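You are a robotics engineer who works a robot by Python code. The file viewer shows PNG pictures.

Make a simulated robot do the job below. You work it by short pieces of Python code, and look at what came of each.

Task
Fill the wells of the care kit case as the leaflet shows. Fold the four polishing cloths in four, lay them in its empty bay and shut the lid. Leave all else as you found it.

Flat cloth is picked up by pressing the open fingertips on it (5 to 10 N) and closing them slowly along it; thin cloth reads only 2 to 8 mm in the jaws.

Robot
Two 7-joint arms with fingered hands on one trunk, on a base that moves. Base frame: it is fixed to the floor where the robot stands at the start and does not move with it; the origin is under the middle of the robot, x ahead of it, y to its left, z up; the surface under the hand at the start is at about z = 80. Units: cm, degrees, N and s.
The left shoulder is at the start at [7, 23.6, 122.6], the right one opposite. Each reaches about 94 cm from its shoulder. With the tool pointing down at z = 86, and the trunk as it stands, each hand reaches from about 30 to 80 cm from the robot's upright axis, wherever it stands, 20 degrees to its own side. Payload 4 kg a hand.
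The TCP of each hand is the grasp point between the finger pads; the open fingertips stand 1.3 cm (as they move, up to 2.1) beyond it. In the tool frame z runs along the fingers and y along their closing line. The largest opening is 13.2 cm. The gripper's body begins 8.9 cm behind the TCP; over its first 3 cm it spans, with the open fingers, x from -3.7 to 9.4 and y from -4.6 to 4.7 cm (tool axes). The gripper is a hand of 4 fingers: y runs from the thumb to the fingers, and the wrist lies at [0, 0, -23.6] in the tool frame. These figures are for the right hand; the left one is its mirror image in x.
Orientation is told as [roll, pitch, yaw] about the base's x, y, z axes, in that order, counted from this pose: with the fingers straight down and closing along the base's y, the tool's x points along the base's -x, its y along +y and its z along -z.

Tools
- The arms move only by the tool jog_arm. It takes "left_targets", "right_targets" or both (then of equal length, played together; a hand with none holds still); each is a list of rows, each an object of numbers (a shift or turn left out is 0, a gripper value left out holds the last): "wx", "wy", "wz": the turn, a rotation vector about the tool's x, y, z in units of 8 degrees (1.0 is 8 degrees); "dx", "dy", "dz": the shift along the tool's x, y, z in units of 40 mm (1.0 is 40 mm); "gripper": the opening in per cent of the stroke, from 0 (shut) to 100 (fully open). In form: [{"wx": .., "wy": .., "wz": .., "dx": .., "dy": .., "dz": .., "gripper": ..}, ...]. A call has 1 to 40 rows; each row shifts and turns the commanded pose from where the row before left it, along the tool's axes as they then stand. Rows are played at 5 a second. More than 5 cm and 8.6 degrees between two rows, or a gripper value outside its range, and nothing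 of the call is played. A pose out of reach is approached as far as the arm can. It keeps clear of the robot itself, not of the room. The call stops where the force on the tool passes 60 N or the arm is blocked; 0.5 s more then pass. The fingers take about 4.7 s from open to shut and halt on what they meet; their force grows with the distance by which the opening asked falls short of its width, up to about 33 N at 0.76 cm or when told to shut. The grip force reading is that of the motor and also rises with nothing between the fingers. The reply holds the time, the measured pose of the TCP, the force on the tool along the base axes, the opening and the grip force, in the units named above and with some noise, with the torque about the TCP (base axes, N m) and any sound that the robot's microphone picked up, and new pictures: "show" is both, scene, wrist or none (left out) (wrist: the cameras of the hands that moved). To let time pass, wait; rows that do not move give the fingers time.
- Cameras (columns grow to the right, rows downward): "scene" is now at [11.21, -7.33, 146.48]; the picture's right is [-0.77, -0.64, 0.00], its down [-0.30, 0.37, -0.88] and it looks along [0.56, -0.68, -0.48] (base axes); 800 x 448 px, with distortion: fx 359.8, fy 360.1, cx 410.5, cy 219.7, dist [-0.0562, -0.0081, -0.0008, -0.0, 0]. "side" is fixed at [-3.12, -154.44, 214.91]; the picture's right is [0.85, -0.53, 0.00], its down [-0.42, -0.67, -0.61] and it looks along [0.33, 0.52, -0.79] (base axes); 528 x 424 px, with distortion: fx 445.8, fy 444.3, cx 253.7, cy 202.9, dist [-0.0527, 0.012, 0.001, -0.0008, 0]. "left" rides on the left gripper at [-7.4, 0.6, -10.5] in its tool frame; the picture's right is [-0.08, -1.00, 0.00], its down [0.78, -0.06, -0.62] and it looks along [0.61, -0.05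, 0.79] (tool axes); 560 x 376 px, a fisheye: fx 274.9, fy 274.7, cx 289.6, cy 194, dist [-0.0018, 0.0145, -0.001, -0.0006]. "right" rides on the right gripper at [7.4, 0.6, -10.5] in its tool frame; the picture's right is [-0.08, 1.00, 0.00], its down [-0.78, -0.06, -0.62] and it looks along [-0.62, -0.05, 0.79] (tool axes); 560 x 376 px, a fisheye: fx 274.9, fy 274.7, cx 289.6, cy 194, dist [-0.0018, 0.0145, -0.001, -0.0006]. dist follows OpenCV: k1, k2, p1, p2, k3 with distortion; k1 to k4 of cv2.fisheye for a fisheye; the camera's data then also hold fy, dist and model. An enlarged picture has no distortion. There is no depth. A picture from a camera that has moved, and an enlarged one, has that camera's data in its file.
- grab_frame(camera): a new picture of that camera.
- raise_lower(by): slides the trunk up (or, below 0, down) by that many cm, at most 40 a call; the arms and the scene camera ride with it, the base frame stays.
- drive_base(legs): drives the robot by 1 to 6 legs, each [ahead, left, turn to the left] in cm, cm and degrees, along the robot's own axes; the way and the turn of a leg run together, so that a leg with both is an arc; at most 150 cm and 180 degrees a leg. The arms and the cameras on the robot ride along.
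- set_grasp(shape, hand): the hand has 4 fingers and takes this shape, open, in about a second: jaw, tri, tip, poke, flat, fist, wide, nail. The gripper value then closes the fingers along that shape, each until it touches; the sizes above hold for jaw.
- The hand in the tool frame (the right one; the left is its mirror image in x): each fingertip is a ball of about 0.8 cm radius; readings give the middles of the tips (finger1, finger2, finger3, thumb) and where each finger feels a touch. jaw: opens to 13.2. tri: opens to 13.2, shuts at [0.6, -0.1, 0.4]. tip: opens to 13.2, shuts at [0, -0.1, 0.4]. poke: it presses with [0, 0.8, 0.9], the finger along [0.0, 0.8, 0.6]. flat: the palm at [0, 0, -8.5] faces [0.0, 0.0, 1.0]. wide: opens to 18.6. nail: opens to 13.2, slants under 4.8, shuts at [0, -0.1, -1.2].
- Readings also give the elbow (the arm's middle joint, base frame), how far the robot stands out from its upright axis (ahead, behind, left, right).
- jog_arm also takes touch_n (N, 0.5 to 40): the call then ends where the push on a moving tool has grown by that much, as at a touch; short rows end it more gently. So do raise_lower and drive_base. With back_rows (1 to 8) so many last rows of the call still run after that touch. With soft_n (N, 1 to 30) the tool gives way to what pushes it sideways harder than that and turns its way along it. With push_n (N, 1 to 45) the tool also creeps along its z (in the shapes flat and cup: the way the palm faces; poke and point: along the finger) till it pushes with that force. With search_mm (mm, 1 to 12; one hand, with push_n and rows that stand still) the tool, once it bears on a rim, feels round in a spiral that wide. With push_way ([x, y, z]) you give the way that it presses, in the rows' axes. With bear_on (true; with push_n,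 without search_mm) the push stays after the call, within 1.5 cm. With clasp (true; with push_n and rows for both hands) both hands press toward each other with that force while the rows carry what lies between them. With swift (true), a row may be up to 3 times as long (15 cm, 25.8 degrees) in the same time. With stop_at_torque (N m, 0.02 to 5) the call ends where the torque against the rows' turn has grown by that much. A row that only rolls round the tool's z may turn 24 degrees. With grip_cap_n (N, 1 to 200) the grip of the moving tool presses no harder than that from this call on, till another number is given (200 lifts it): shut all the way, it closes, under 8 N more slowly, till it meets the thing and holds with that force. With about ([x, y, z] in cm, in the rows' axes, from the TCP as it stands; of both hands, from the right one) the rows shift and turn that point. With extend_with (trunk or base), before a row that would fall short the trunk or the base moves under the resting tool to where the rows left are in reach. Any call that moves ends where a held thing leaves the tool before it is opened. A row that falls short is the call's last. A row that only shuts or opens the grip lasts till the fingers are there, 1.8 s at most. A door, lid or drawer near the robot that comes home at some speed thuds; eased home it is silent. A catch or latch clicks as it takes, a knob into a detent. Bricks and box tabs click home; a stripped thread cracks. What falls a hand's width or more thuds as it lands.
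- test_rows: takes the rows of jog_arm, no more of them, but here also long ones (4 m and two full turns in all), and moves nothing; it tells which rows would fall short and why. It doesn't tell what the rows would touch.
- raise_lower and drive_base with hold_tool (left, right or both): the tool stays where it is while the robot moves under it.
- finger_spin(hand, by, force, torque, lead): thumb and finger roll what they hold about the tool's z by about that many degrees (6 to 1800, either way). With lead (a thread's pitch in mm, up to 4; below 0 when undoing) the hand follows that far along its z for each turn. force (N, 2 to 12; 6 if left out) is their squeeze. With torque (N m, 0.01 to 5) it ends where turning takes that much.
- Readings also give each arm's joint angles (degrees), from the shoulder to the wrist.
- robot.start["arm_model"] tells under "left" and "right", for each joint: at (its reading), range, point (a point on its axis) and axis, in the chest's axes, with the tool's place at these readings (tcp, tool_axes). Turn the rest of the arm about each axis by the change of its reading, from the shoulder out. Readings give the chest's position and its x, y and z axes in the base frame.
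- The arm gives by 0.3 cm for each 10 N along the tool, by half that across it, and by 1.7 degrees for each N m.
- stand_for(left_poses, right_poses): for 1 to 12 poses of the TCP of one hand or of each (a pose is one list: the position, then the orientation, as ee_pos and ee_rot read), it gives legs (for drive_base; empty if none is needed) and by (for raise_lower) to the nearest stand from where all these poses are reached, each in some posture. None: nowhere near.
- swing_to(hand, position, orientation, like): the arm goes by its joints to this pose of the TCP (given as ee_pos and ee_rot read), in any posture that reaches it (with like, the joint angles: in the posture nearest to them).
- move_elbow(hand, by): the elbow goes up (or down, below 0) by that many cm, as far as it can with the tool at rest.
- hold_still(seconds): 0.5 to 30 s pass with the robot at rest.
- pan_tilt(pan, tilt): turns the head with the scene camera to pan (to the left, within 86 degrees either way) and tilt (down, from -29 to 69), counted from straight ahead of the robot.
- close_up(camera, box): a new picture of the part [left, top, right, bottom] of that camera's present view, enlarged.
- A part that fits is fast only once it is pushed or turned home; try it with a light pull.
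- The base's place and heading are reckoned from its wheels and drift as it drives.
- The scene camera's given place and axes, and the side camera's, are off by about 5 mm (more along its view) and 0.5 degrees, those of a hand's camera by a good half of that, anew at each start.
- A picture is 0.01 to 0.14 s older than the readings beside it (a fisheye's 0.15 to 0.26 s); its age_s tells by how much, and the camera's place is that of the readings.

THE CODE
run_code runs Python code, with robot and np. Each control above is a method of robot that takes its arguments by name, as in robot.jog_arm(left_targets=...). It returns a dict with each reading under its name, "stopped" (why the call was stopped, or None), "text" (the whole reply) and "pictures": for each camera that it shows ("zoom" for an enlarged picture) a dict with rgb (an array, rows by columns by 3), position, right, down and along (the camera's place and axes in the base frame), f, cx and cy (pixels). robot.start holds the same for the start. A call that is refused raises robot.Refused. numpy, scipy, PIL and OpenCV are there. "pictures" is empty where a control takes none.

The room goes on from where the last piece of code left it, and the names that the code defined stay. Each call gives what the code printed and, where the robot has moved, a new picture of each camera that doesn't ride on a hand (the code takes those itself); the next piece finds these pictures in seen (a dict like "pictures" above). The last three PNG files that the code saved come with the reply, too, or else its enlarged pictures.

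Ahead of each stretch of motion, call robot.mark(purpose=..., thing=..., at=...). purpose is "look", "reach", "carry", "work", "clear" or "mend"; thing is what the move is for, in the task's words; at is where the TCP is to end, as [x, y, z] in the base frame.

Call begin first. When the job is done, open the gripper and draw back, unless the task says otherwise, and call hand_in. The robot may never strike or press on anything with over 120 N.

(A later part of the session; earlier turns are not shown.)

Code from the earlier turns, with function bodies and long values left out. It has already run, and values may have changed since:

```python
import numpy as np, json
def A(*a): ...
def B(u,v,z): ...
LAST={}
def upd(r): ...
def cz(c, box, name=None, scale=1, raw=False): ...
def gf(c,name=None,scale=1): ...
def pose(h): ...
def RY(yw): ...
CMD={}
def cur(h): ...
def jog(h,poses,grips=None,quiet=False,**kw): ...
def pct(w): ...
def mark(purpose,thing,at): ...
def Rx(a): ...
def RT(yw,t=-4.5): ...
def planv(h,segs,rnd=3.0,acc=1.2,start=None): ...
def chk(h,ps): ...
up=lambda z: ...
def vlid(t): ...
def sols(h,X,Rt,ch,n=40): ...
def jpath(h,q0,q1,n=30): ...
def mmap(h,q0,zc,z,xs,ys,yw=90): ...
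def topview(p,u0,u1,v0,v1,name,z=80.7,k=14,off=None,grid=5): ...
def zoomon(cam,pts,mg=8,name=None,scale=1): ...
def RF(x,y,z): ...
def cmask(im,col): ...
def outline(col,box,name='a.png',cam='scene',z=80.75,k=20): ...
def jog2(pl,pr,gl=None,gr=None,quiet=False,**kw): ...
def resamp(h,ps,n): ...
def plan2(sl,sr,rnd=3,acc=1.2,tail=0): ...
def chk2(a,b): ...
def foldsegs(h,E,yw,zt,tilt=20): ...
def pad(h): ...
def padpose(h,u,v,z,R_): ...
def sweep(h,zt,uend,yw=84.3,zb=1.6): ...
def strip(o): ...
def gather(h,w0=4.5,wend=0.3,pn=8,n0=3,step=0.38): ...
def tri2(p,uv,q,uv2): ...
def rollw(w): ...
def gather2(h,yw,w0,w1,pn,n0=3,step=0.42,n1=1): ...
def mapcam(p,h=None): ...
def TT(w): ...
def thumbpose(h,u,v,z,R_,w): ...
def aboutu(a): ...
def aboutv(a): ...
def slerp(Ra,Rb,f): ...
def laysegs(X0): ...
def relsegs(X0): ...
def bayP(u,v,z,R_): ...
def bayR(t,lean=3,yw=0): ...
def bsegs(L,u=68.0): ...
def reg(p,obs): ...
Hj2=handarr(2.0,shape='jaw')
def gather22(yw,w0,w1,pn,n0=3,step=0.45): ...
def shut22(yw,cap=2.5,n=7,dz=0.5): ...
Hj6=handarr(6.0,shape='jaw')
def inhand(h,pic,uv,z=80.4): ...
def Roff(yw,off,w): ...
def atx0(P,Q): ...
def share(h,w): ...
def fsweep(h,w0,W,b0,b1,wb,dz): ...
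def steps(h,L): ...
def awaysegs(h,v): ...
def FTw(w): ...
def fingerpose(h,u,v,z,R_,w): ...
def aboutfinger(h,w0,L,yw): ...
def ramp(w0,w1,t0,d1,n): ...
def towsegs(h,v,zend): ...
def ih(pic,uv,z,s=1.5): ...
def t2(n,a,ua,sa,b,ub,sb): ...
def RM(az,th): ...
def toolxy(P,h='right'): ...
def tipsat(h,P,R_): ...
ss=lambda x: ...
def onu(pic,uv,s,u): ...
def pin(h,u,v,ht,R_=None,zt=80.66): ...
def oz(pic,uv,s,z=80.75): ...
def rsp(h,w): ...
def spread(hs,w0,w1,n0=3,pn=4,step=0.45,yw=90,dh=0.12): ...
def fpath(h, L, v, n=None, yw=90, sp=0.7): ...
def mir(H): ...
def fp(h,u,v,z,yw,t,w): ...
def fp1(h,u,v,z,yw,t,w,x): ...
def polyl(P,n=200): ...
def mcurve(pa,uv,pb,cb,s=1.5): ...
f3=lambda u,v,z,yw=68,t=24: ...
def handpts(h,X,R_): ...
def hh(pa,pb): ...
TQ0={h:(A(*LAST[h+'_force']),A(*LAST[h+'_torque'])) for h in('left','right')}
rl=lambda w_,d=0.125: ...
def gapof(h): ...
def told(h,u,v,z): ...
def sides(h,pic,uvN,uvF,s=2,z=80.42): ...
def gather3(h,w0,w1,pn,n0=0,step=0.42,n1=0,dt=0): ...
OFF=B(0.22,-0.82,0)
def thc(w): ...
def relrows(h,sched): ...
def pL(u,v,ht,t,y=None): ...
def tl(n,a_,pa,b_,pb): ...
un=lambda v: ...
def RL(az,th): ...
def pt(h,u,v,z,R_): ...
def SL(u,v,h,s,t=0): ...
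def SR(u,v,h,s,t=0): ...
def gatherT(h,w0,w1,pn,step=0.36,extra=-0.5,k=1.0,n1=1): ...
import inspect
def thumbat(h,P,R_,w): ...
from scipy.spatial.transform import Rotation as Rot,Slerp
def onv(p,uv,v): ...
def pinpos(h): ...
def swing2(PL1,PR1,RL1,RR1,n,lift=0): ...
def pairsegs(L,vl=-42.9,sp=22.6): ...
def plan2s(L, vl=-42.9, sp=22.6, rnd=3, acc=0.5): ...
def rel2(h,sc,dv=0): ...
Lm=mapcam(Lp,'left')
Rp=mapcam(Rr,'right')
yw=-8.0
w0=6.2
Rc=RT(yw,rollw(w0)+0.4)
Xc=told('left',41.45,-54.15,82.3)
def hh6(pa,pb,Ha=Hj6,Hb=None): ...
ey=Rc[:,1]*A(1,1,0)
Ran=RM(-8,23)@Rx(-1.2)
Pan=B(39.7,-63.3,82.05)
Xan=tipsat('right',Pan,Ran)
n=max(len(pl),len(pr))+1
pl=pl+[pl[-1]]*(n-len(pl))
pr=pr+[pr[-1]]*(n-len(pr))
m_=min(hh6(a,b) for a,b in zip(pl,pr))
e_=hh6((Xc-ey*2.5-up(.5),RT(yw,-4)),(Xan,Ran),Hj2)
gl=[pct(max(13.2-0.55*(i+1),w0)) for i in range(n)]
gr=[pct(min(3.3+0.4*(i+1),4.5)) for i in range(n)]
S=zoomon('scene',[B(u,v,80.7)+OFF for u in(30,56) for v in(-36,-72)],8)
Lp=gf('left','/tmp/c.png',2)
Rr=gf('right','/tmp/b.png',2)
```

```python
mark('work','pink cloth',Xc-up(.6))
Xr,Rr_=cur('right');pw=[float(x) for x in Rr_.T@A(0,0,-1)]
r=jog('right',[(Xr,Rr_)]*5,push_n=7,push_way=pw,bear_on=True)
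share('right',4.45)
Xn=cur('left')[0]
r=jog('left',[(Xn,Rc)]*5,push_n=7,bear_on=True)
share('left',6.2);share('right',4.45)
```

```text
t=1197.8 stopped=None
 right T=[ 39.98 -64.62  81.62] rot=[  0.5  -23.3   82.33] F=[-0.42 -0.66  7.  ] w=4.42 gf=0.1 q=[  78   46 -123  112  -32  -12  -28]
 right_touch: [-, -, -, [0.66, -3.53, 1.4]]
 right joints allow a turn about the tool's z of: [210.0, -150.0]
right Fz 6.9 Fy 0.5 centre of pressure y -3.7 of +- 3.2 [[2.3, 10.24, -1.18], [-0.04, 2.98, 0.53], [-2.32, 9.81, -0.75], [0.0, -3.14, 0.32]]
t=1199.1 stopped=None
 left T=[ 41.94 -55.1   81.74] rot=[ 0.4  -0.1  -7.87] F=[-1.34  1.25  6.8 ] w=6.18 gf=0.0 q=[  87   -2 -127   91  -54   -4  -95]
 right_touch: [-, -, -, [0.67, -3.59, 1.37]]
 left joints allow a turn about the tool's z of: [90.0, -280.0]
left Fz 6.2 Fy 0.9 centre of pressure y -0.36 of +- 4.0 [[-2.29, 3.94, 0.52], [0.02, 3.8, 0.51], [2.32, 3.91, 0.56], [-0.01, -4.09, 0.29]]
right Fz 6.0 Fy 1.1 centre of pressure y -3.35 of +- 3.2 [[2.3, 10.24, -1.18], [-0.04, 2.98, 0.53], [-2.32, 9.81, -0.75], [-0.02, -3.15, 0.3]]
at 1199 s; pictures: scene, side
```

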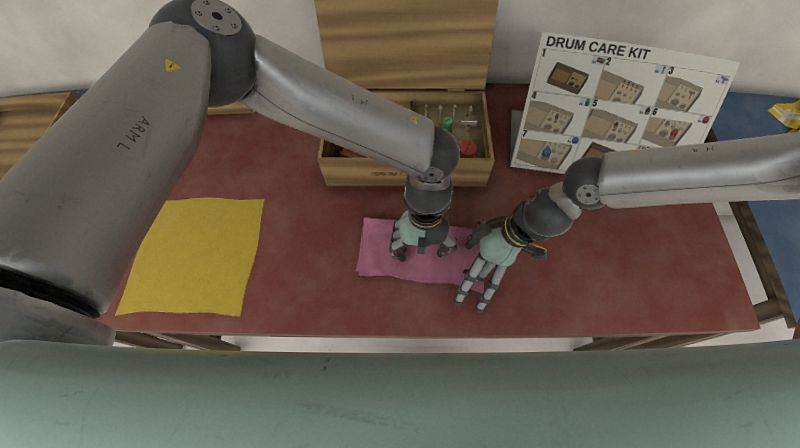

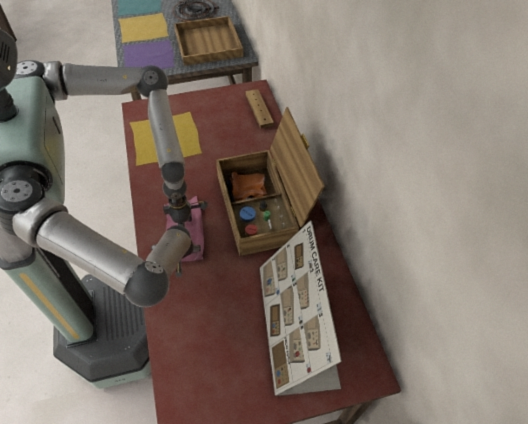

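```python
Xr,Rr_=cur('right');Rn=Rr_@Rx(1.7)
r=jog('right',[(Xr,Rr_@Rx(0.9))]+[(Xr,Rn)]*3,push_n=8,push_way=pw,bear_on=True)
share('right',4.45);share('left',6.2)
```

```text
t=1200.4 stopped=None
 right T=[ 39.88 -64.6   81.6 ] rot=[ -0.8  -23.3   82.03] F=[-0.98 -0.21  8.7 ] w=4.58 gf=0.2 q=[  78   46 -123  113  -31  -14  -28]
 right_touch: [-, -, -, [0.53, -3.68, 1.4]]
 right joints allow a turn about the tool's z of: [210.0, -150.0]
right Fz 8.6 Fy 0.9 centre of pressure y 0.13 of +- 3.2 [[2.3, 10.24, -1.18], [-0.04, 2.98, 0.53], [-2.32, 9.81, -0.75], [-0.05, -3.31, 0.33]]
left Fz 5.5 Fy 0.8 centre of pressure y -0.6 of +- 4.0 [[-2.29, 3.94, 0.52], [0.02, 3.8, 0.51], [2.32, 3.91, 0.56], [-0.01, -4.09, 0.29]]
at 1200 s; pictures: scene, side
```

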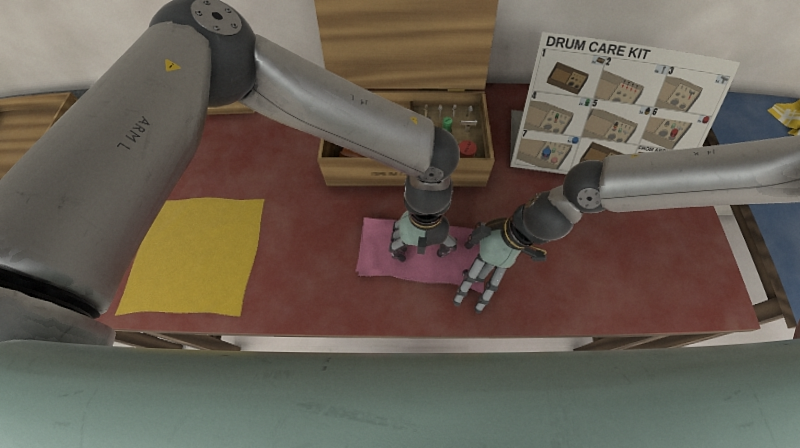

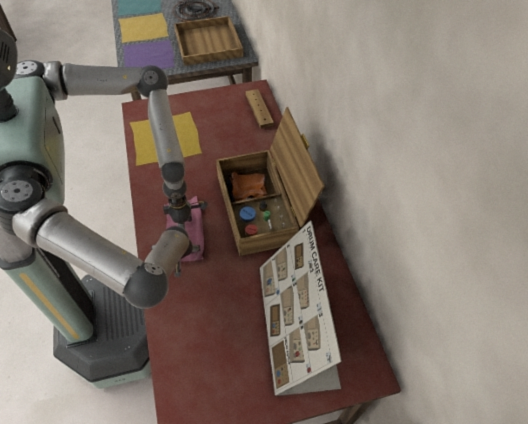

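```python
r=gatherT('left',6.18,0.6,7,k=0.92,extra=-0.2)
print(LAST['left_fingertips'],gapof('left'));share('right',4.45)
Lp=gf('left','/tmp/c.png',2)
S=zoomon('scene',[B(u,v,80.7)+OFF for u in(30,52) for v in(-42,-70)],8)
topview(S,30,52,-70,-42,'/tmp/a.png',k=28)
Rr=gf('right','/tmp/b.png',2)
```

```text
t=1204.3 stopped=None
 left T=[ 41.61 -57.66  81.57] rot=[ 3.   -0.1  -7.77] F=[-1.16  1.    7.1 ] w=0.77 gf=13.2 q=[  86   -8 -126   85  -57   -2  -93]
 right_touch: [-, [0.52, 3.05, 1.4], -, [0.62, -3.72, 1.38]]
 left joints allow a turn about the tool's z of: [90.0, -280.0]
[[-2.3, 0.63, 0.23], [0.01, 1.31, 0.55], [2.26, 0.68, 0.31], [0.04, -0.52, -0.07]] 0.33
right Fz 7.4 Fy -0.5 centre of pressure y 1.41 of +- 3.2 [[2.3, 10.24, -1.18], [-0.04, 2.98, 0.53], [-2.32, 9.81, -0.75], [-0.05, -3.31, 0.33]]
at 1204 s; pictures: scene, side, c.png, a.png, b.png
```

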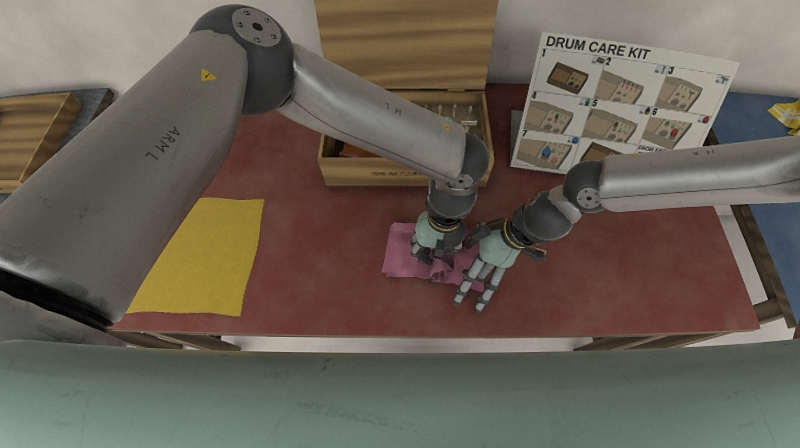

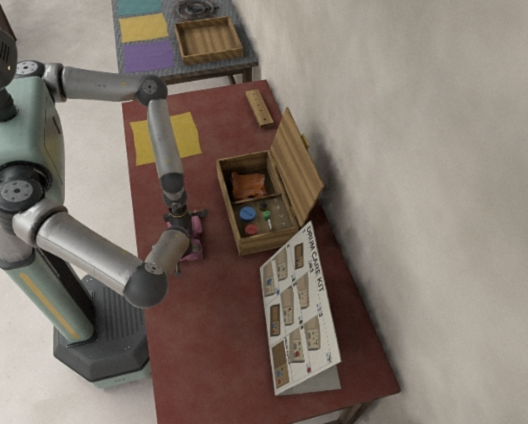

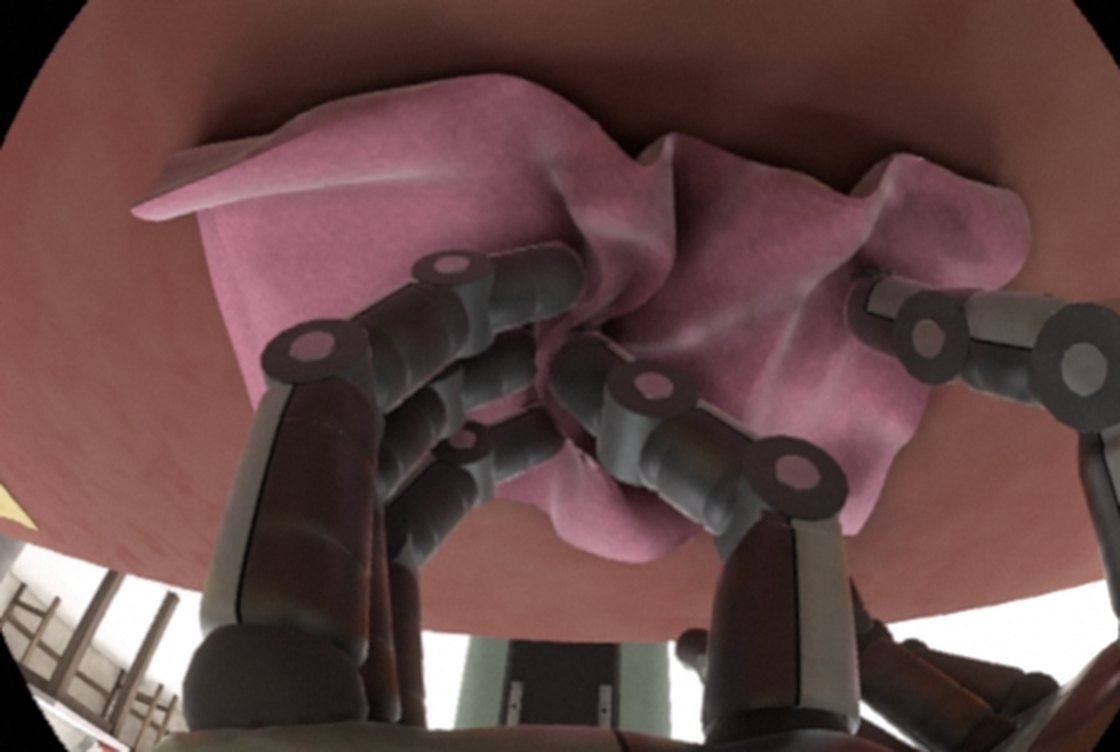

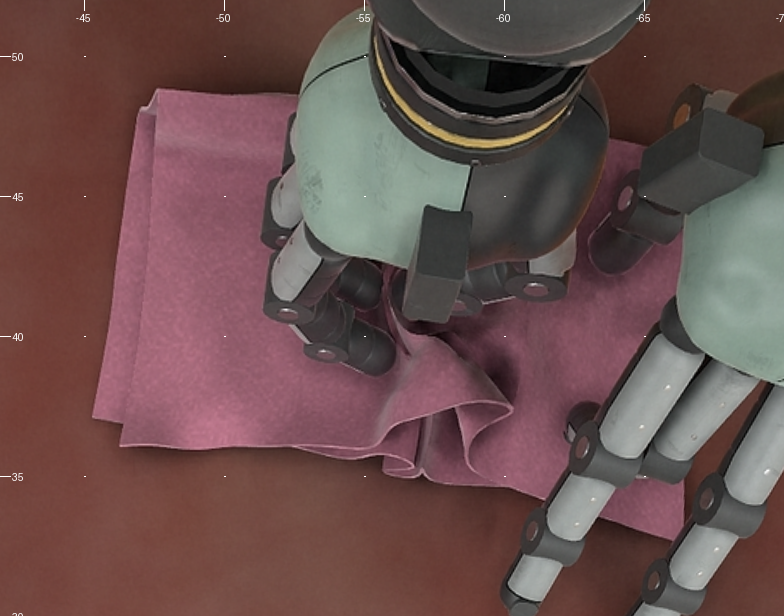

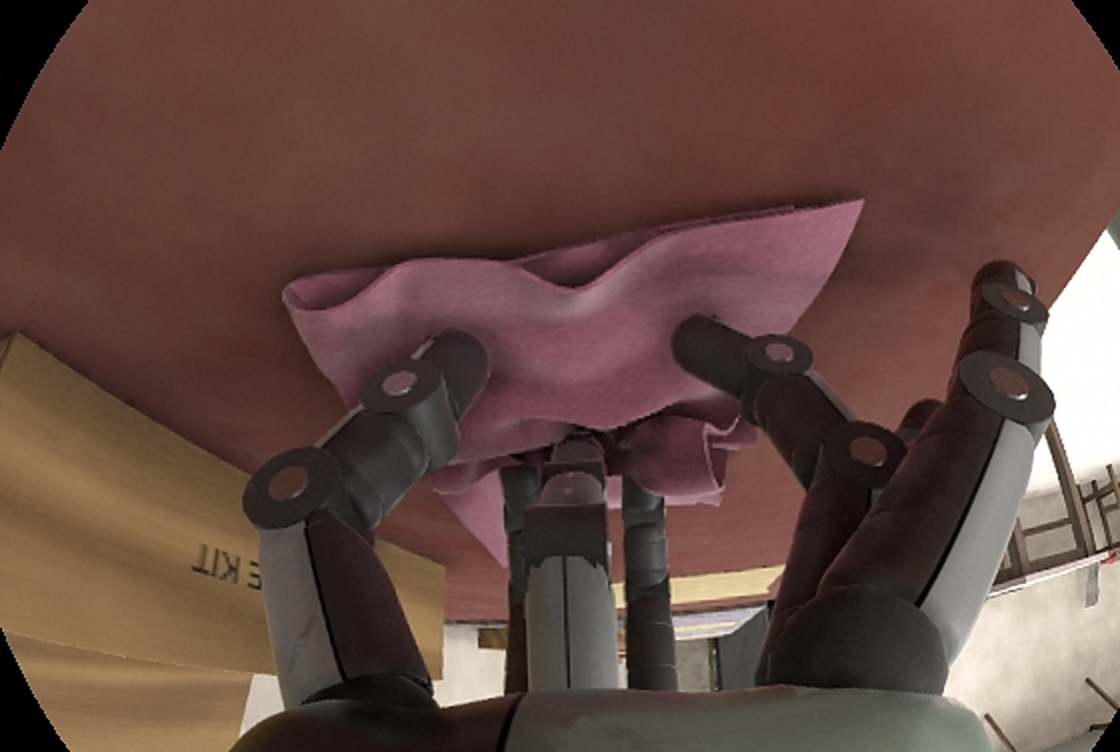

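```python
L2=cz('left',[230,100,400,270],'/tmp/c.png')
S2=zoomon('scene',[B(u,v,80.7)+OFF for u in(33,43) for v in(-52,-64)],3,'/tmp/a.png')
R2_=cz('right',[220,170,390,290],'/tmp/b.png')
```

```text
at 1204 s; pictures: c.png, a.png, b.png
```

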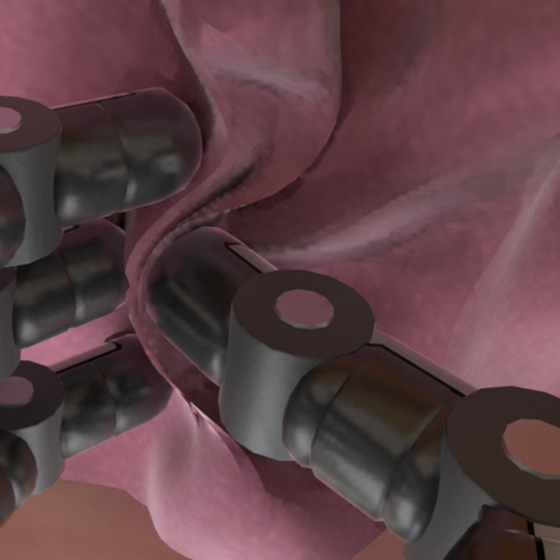

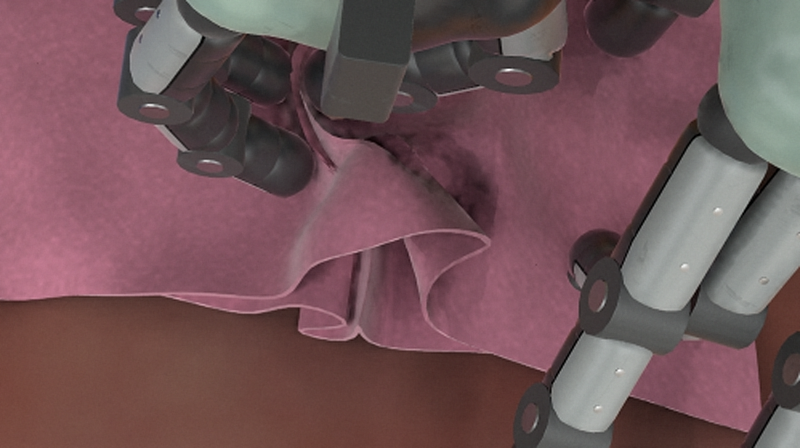

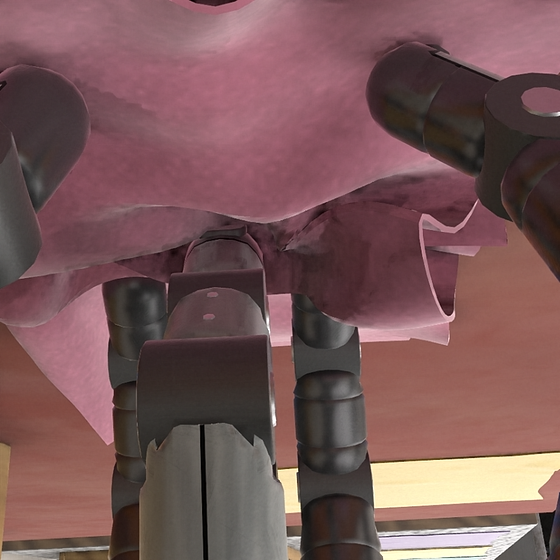

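```python
X0,R_=pose('left');CMD.pop('left',None);ey=un(RY(yw)[:,1])
mark('mend','pink cloth',X0+ey*6)
Rf=RT(yw,9);sl=Slerp([0,1],Rot.from_matrix([R_,Rf]))
W=[1.0,1.6,2.2,2.8,3.4,4.0,4.0];Zs=[0.35,0.6,0.75,0.85,0.9,0.85,0.75];Fs=[0,0.1,0.3,0.55,0.8,1,1]
ps=[(X0+up(z)+ey*0.5*f,sl(f).as_matrix()) for z,f in zip(Zs,Fs)]
r=jog('left',ps,[pct(w) for w in W],grip_cap_n=200)
X1=ps[-1][0]
ps=[(X1,Rf)]*2+[(X1+ey*5.7*f,Rf) for f in(0.03,0.1,0.22,0.36,0.5,0.64,0.78,0.9,0.97,1.0)]
r=jog('left',ps,push_n=5)
share('right',4.45)
Lp=gf('left','/tmp/c.png',2)
S=zoomon('scene',[B(u,v,80.7)+OFF for u in(30,52) for v in(-38,-70)],8)
topview(S,30,52,-70,-38,'/tmp/a.png',k=25)
Rr=gf('right','/tmp/b.png',2)
```

```text
t=1206.2 stopped=None
 left T=[ 41.72 -57.15  82.18] rot=[-8.8   0.   -8.07] F=[-0.96 -0.62  2.3 ] w=3.9 gf=0.0 q=[  85    4 -123   94  -48   -6 -100]
 right_touch: [-, [0.58, 2.99, 1.43], -, [0.65, -3.61, 1.42]]
 left joints allow a turn about the tool's z of: [80.0, -290.0]
t=1209.1 stopped=None
 left T=[ 42.44 -51.67  82.21] rot=[-8.7  -0.1  -8.17] F=[-1.11 -2.45  6.5 ] w=4.03 gf=0.1 q=[  87   12 -126   99  -46   -6 -104]
 right_touch: [-, [0.43, 3.11, 1.51], -, [0.65, -3.61, 1.45]]
 left joints allow a turn about the tool's z of: [80.0, -300.0]
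right Fz 8.2 Fy -0.6 centre of pressure y 1.4 of +- 3.2 [[2.3, 10.24, -1.18], [0.06, 3.11, 0.56], [-2.32, 9.81, -0.75], [0.01, -3.24, 0.37]]
at 1209 s; pictures: scene, side, c.png, a.png, b.png
```

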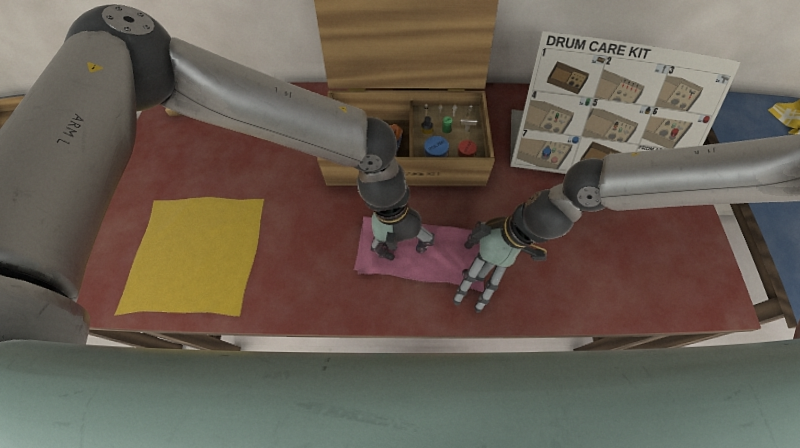

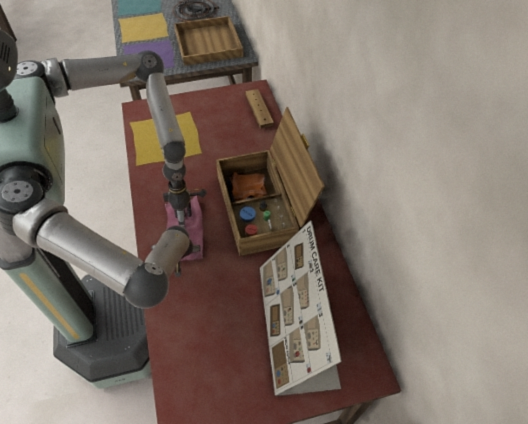

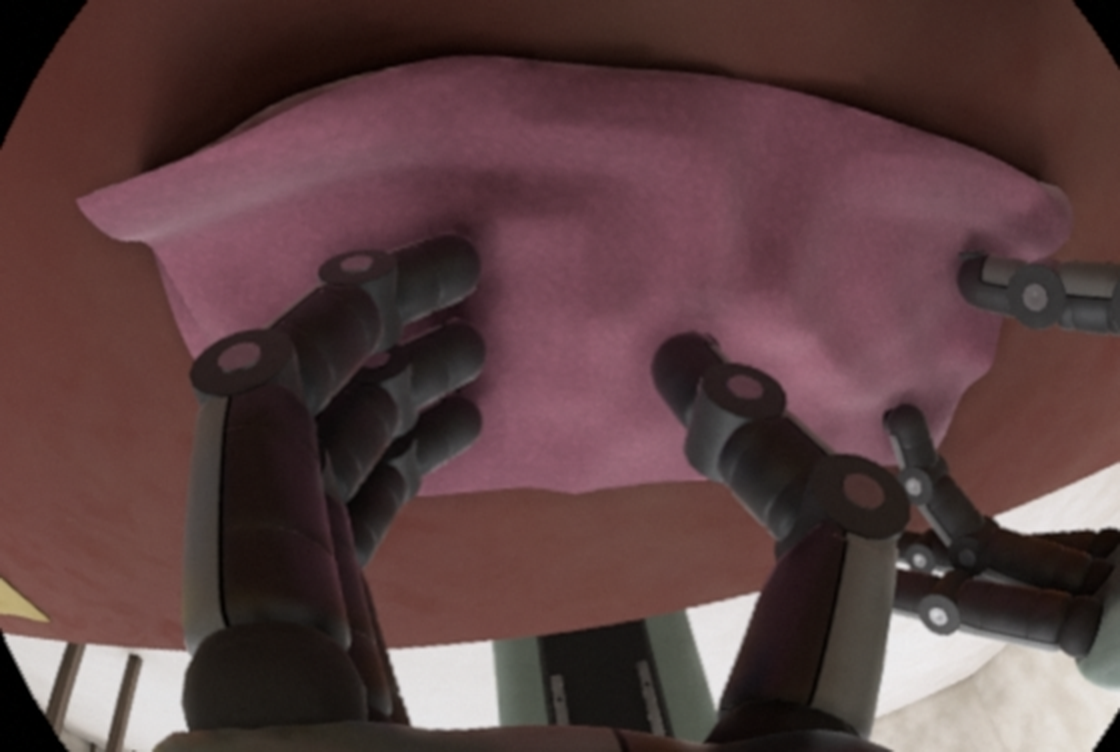

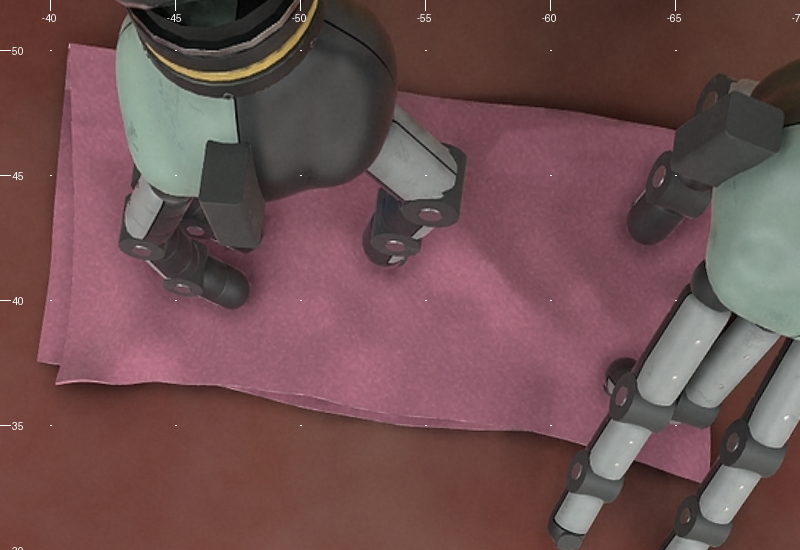

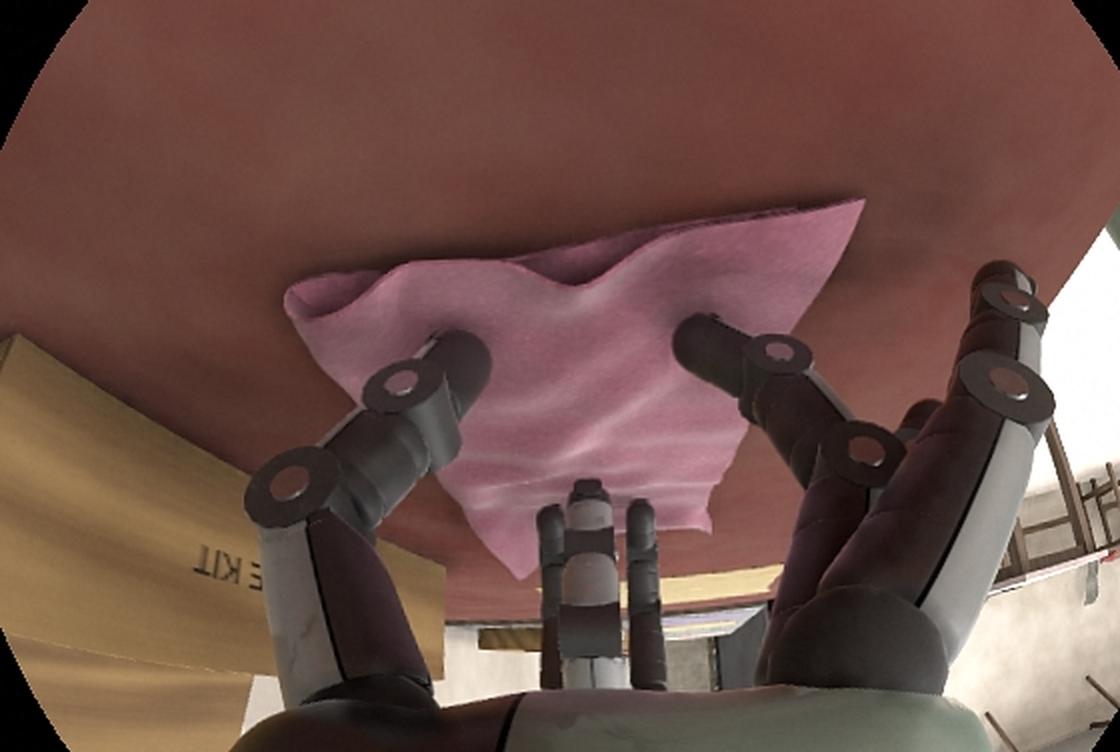

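```python
w0=4.4;Rc=RT(yw,rollw(w0)+0.45);Xc=told('left',41.4,-53.95,82.1)
X0,R_=pose('left');CMD.pop('left',None)
mark('reach','pink cloth',Xc-up(.4))
ps=planv('left',[(X0+up(0.9)-ey*0.3,RT(yw,7),0.7),(Xc+up(0.7)+ey*0.4,RT(yw,0),1.3),(Xc,Rc,0.6)],rnd=1.0,acc=0.6)
r=jog('left',ps,[None]*2+[pct(w0)]*(len(ps)-2))
TQ0['left']=(A(*LAST['left_force']),A(*LAST['left_torque']))
mark('work','pink cloth',Xc-up(.4))
r=jog('left',[(Xc,Rc)]*4,push_n=7,bear_on=True)
share('left',w0);share('right',4.45)
S=zoomon('scene',[B(u,v,80.7)+OFF for u in(30,52) for v in(-38,-70)],8)
topview(S,30,52,-70,-38,'/tmp/a.png',k=25)
Lp=gf('left','/tmp/c.png',2)
```

```text
t=1211.6 stopped=None
 left T=[ 41.96 -54.77  81.84] rot=[ 0.4   0.4  -8.07] F=[-1.    0.52  1.6 ] w=4.35 gf=0.1 q=[  86   -1 -125   91  -56   -4  -97]
 right_touch: [-, [0.47, 3.02, 1.43], -, [0.63, -3.7, 1.34]]
 left joints allow a turn about the tool's z of: [90.0, -280.0]
t=1212.9 stopped=None
 left T=[ 41.98 -54.8   81.76] rot=[ 0.4   0.2  -8.07] F=[-1.25  1.28  6.7 ] w=4.42 gf=0.1 q=[  86   -1 -125   91  -56   -4  -97]
 right_touch: [-, [0.45, 3.04, 1.44], -, [0.6, -3.63, 1.5]]
 left joints allow a turn about the tool's z of: [90.0, -280.0]
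left Fz 5.1 Fy 0.8 centre of pressure y 0.32 of +- 3.2 [[-2.31, 2.99, 0.51], [0.02, 2.87, 0.5], [2.26, 3.12, 0.47], [0.05, -3.14, 0.28]]
right Fz 9.5 Fy -0.9 centre of pressure y 1.89 of +- 3.2 [[2.3, 10.24, -1.18], [-0.09, 3.02, 0.58], [-2.32, 9.81, -0.75], [-0.05, -3.24, 0.31]]
at 1213 s; pictures: scene, side, a.png, c.png
```

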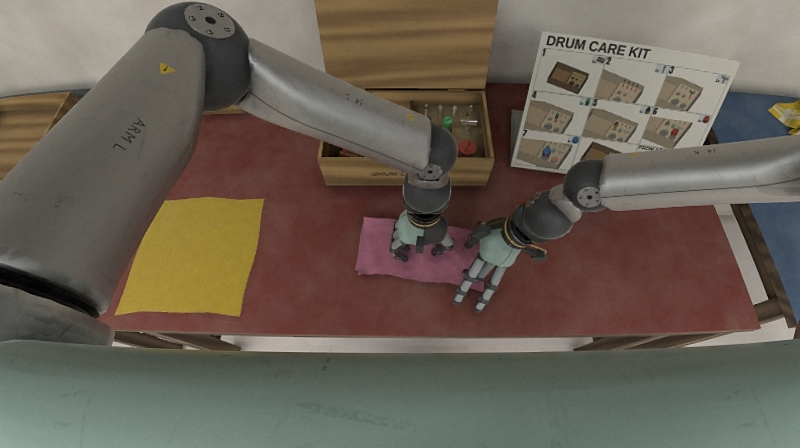

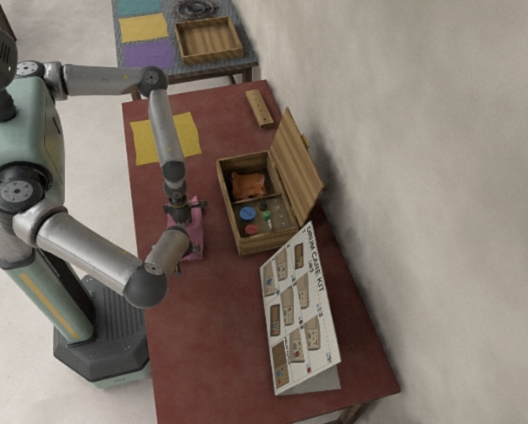

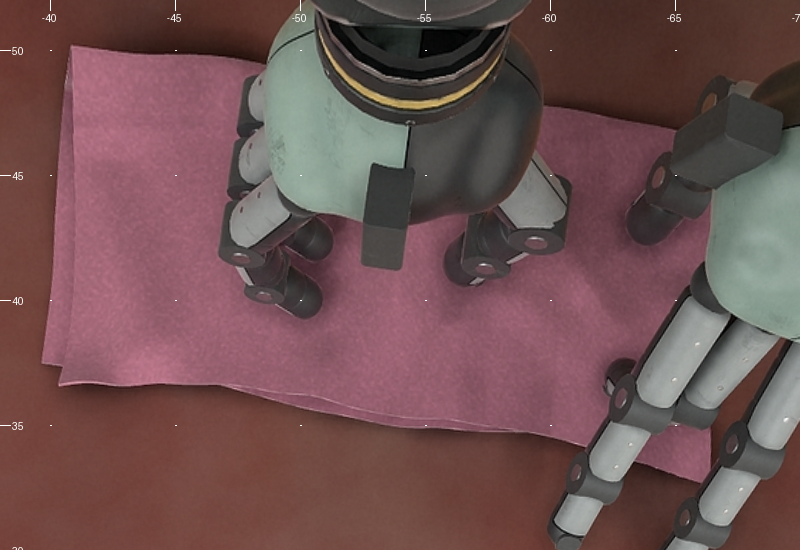

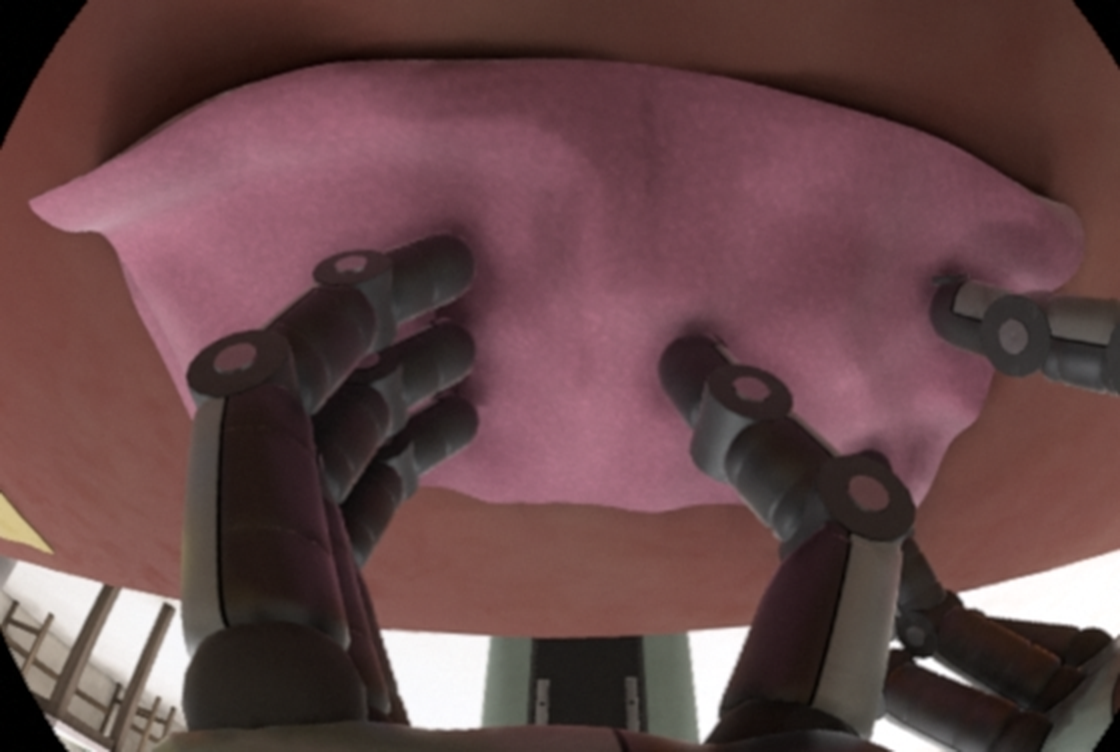

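```python
r=gatherT('left',4.4,0.9,7,k=0.95,extra=-0.2,step=0.33)
print(LAST['left_fingertips'],gapof('left'));share('right',4.45)
L2=cz('left',[200,40,420,290],'/tmp/c.png')
S2=zoomon('scene',[B(u,v,80.7)+OFF for u in(33,45) for v in(-44,-64)],3,'/tmp/a.png')
R2_=cz('right',[220,170,390,290],'/tmp/b.png')
```

```text
t=1215.8 stopped=None
 left T=[ 41.8  -56.26  81.53] rot=[ 2.9   0.3  -7.97] F=[-1.04  2.61 10.1 ] w=0.58 gf=3.3 q=[  85   -5 -125   87  -59   -3  -95]
 right_touch: [-, [0.53, 2.96, 1.6], -, -]
 left joints allow a turn about the tool's z of: [90.0, -280.0]
[[-2.31, 0.67, 0.27], [-0.04, 1.08, 0.4], [2.34, 0.56, 0.28], [0.02, -0.35, -0.12]] -0.08
right Fz 9.0 Fy -0.6 centre of pressure y 3.61 of +- 3.2 [[2.3, 10.24, -1.18], [-0.09, 3.02, 0.58], [-2.32, 9.81, -0.75], [-0.05, -3.24, 0.31]]
at 1216 s; pictures: scene, side, c.png, a.png, b.png
```

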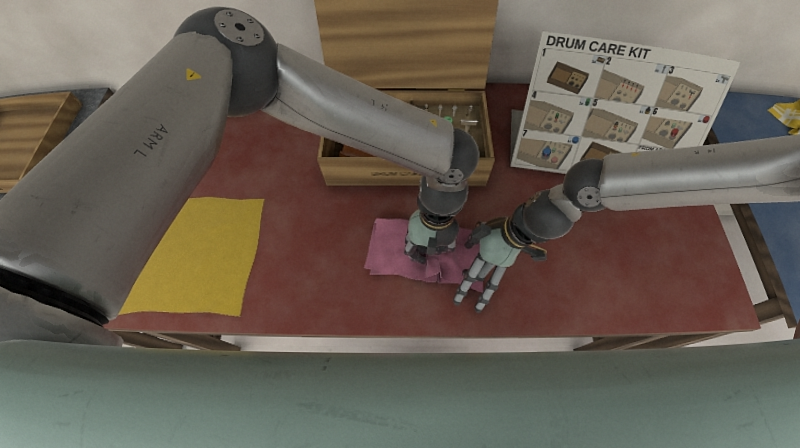

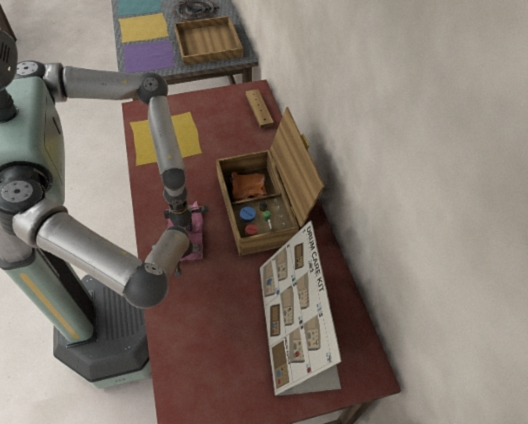

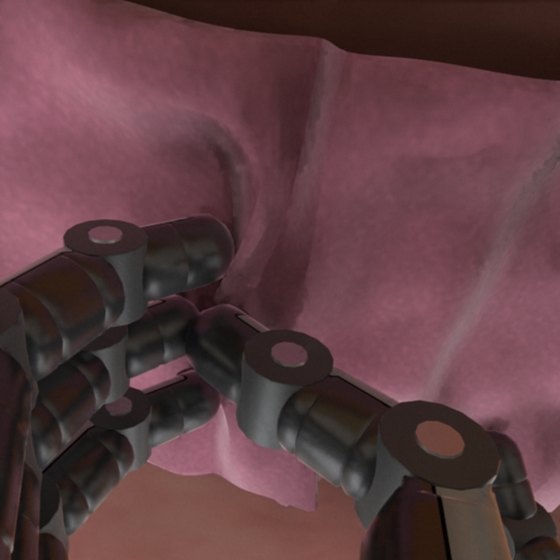

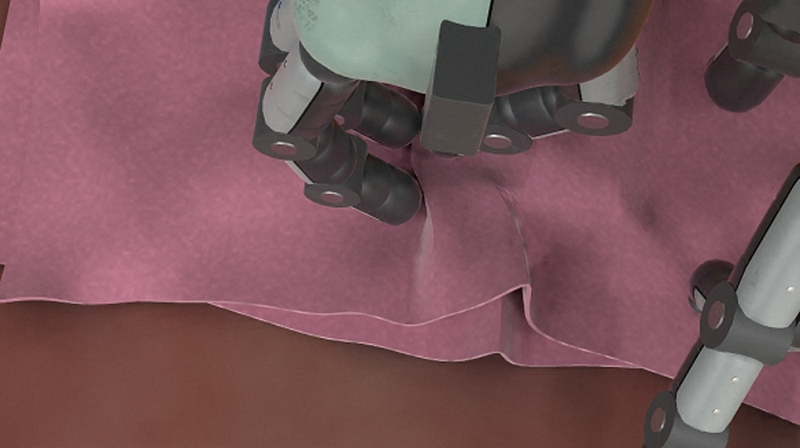

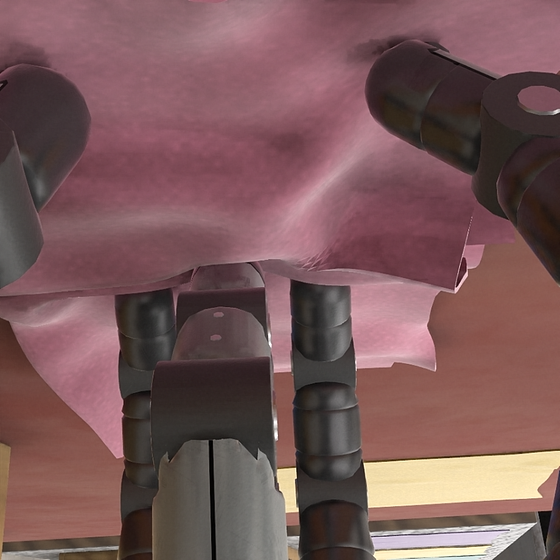

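```python
S=zoomon('scene',[B(u,v,80.7)+OFF for u in(30,52) for v in(-38,-70)],8)
topview(S,30,52,-70,-38,'/tmp/a.png',k=25)
Lp=gf('left','/tmp/c.png',2)
Rr=gf('right','/tmp/b.png',2)
```

```text
at 1216 s; pictures: a.png, c.png, b.png
```

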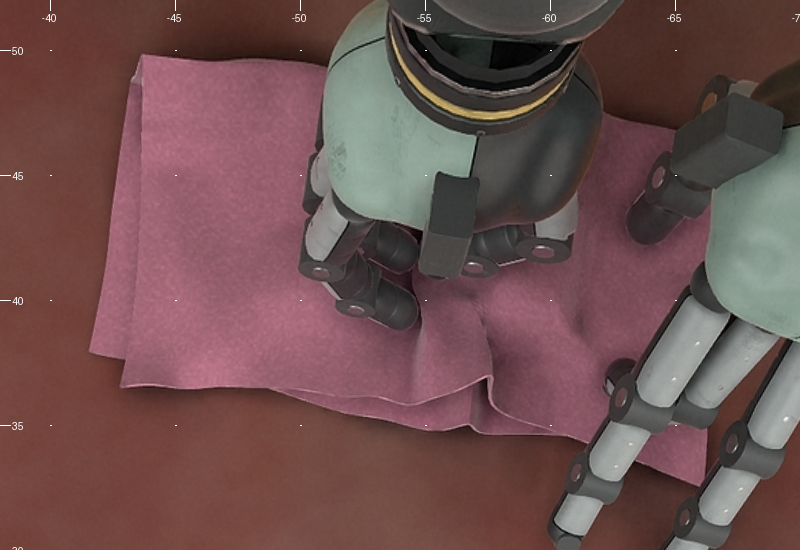

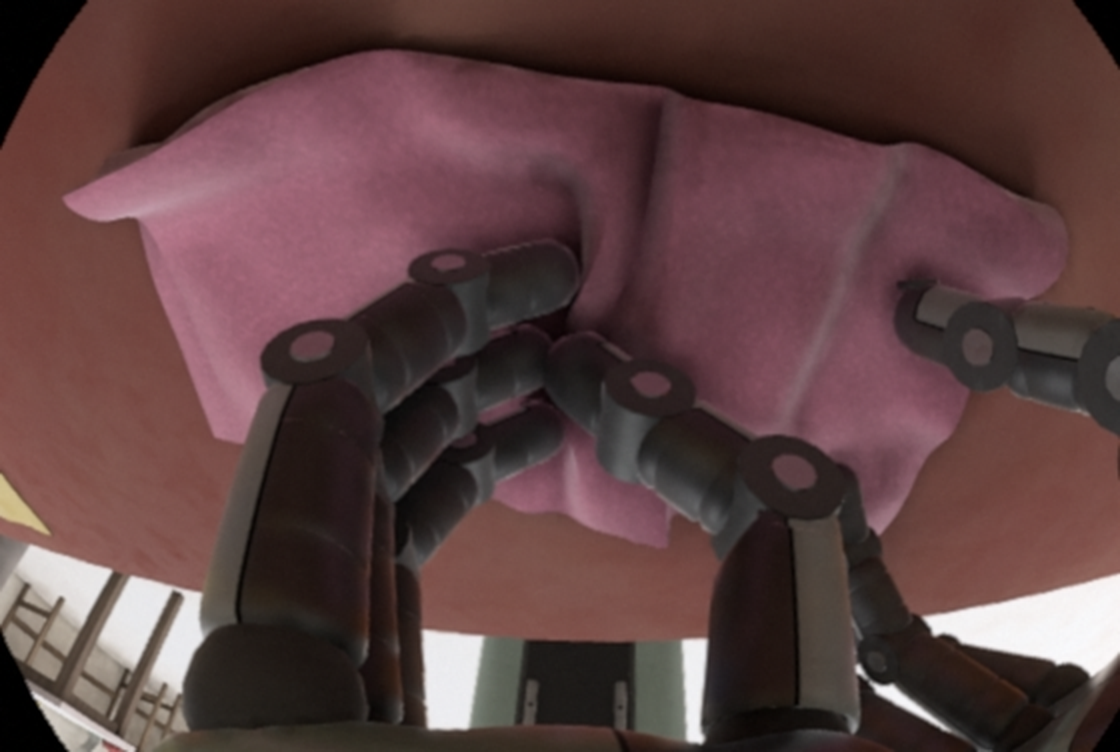

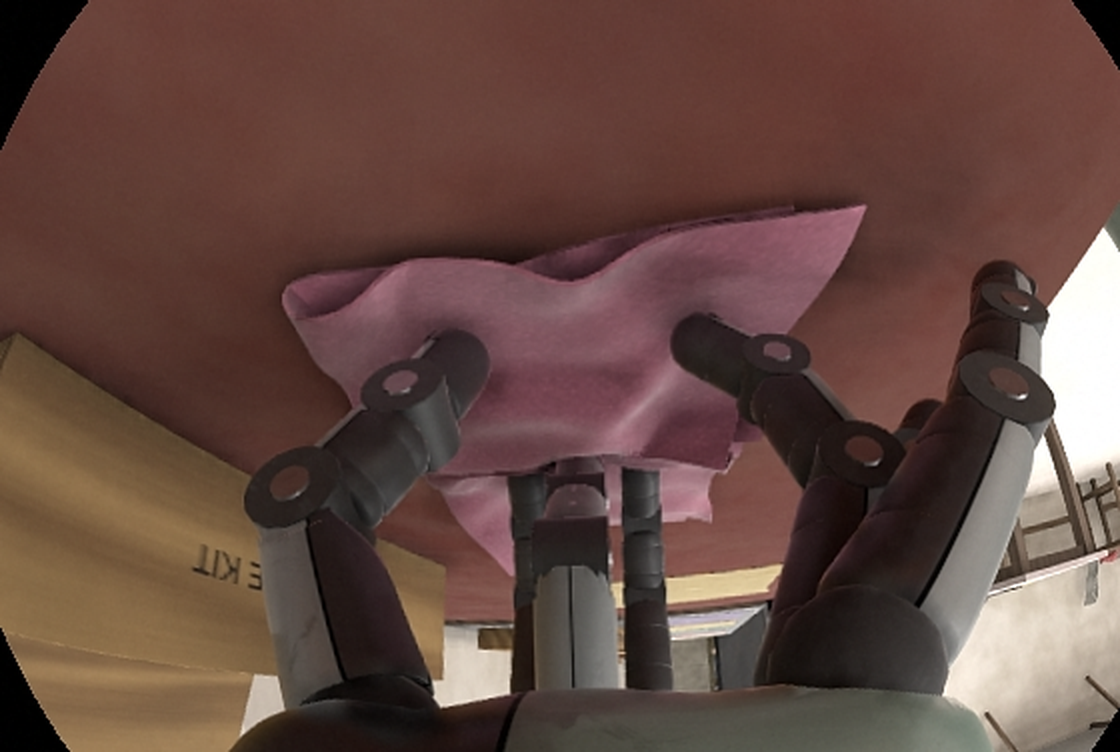

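```python
def tipmodel(H):
    P,r_,n_=H;k=np.array([not s.startswith('side') for s in n_]);P2=list(P[k]);r2=list(r_[k]);n2=[s for s,kk in zip(n_,k) if kk]
    for sx in(-2.3,2.3):
        for f in np.linspace(0,1,8): P2.append(A(sx,3.5+6.3*f,-8.5+7.6*f));r2.append(1.15);n2.append('idle')
    return np.array(P2),np.array(r2),n2
Ht6=tipmodel(mir(Hj6));Ht2=tipmodel(mir(Hj2))
def cu(v): return 41.4+0.14*(v+53.9)
for th in(26,30,34):
    Ra_=RM(-8,th)@Rx(0.4);Xa_=tipsat('right',B(cu(-57.3),-57.3,81.65),Ra_)
    Rl_=RT(yw,3);Xl_=told('left',cu(-53.4),-53.4,81.75)
    print(th,hh6((Xl_,Rl_),(Xa_,Ra_),Hj2,Ht6),hh6((Xl_,Rl_),(Xa_,Ra_),Hj2,Ht2))
print([(n_,p.round(1),round(r_,1)) for p,r_,n_ in zip(*Hj2) if n_ in('wrist',)][:14])
```

```text
26 (1.54, 'tl3', 'wrist') (0.76, 'tDIP', 'tl1')
30 (2.11, 'tl3', 'wrist') (0.79, 'tDIP', 'tl1')
34 (2.21, 'tDIP', 'ttip') (0.83, 'tDIP', 'ttip')
[('wrist', array([  0.,   0., -12.]), np.float64(4.4)), ('wrist', array([  0.,   0., -18.]), np.float64(4.4)), ('wrist', array([  0.,   0., -24.]), np.float64(4.4))]
at 1216 s; pictures: none, as the robot has not moved
```

```python
X0,R_=pose('left');CMD.pop('left',None)
Rf=RT(yw,4);X1=told('left',cu(-51.3),-51.3,82.15)
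mark('mend','pink cloth',X1+ey*2.7)
ps=planv('left',[(X0+up(1.3),RT(yw,0),0.7),(X1+up(0.8),Rf,1.2),(X1,Rf,0.6)],rnd=1.0,acc=0.6)
r=jog('left',ps,[pct(1.3),pct(1.3)]+[pct(1.3)]*(len(ps)-4)+[pct(0.7)]*2,grip_cap_n=200)
print(LAST['left_fingertips'])
TQ0['left']=(A(*LAST['left_force']),A(*LAST['left_torque']))
ps=[(X1,Rf)]*3+[(X1+ey*2.9*f,Rf) for f in(0.05,0.2,0.4,0.6,0.8,0.95,1.0)]
r=jog('left',ps,push_n=6,bear_on=True)
share('left',0.7);share('right',4.45)
S=zoomon('scene',[B(u,v,80.7)+OFF for u in(30,52) for v in(-38,-70)],8)
topview(S,30,52,-70,-38,'/tmp/a.png',k=25)
Lp=gf('left','/tmp/c.png',2)
```

```text
t=1218.4 stopped=None
 left T=[ 42.17 -52.53  81.89] rot=[-4.3  -0.1  -8.17] F=[-1.37 -2.95  1.4 ] w=0.74 gf=0.0 q=[  86    7 -125   96  -51   -7 -101]
 right_touch: [-, [0.45, 3.03, 1.51], -, [0.6, -3.61, 1.35]]
 left joints allow a turn about the tool's z of: [80.0, -290.0]
[[-2.31, 0.78, 0.39], [-0.06, 0.74, 0.37], [2.25, 0.84, 0.3], [-0.01, -1.2, 0.3]]
t=1221.0 stopped=None
 left T=[ 42.64 -49.81  81.79] rot=[-4.5  -0.3  -8.27] F=[-1.26 -4.28  6.7 ] w=0.83 gf=0.0 q=[  87   11 -126   98  -49   -7 -103]
 right_touch: [-, [0.55, 3.02, 1.4], -, [0.59, -3.59, 1.45]]
 left joints allow a turn about the tool's z of: [80.0, -290.0]
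left Fz 5.3 Fy -1.7 centre of pressure y 1.61 of +- 1.3 [[-2.27, 1.12, 0.44], [0.0, 1.06, 0.53], [2.36, 1.05, 0.57], [-0.01, -1.26, 0.28]]
right Fz 7.3 Fy -0.6 centre of pressure y 0.78 of +- 3.2 [[2.3, 10.24, -1.18], [0.0, 3.0, 0.45], [-2.32, 9.81, -0.75], [-0.07, -3.18, 0.31]]
at 1221 s; pictures: scene, side, a.png, c.png
```

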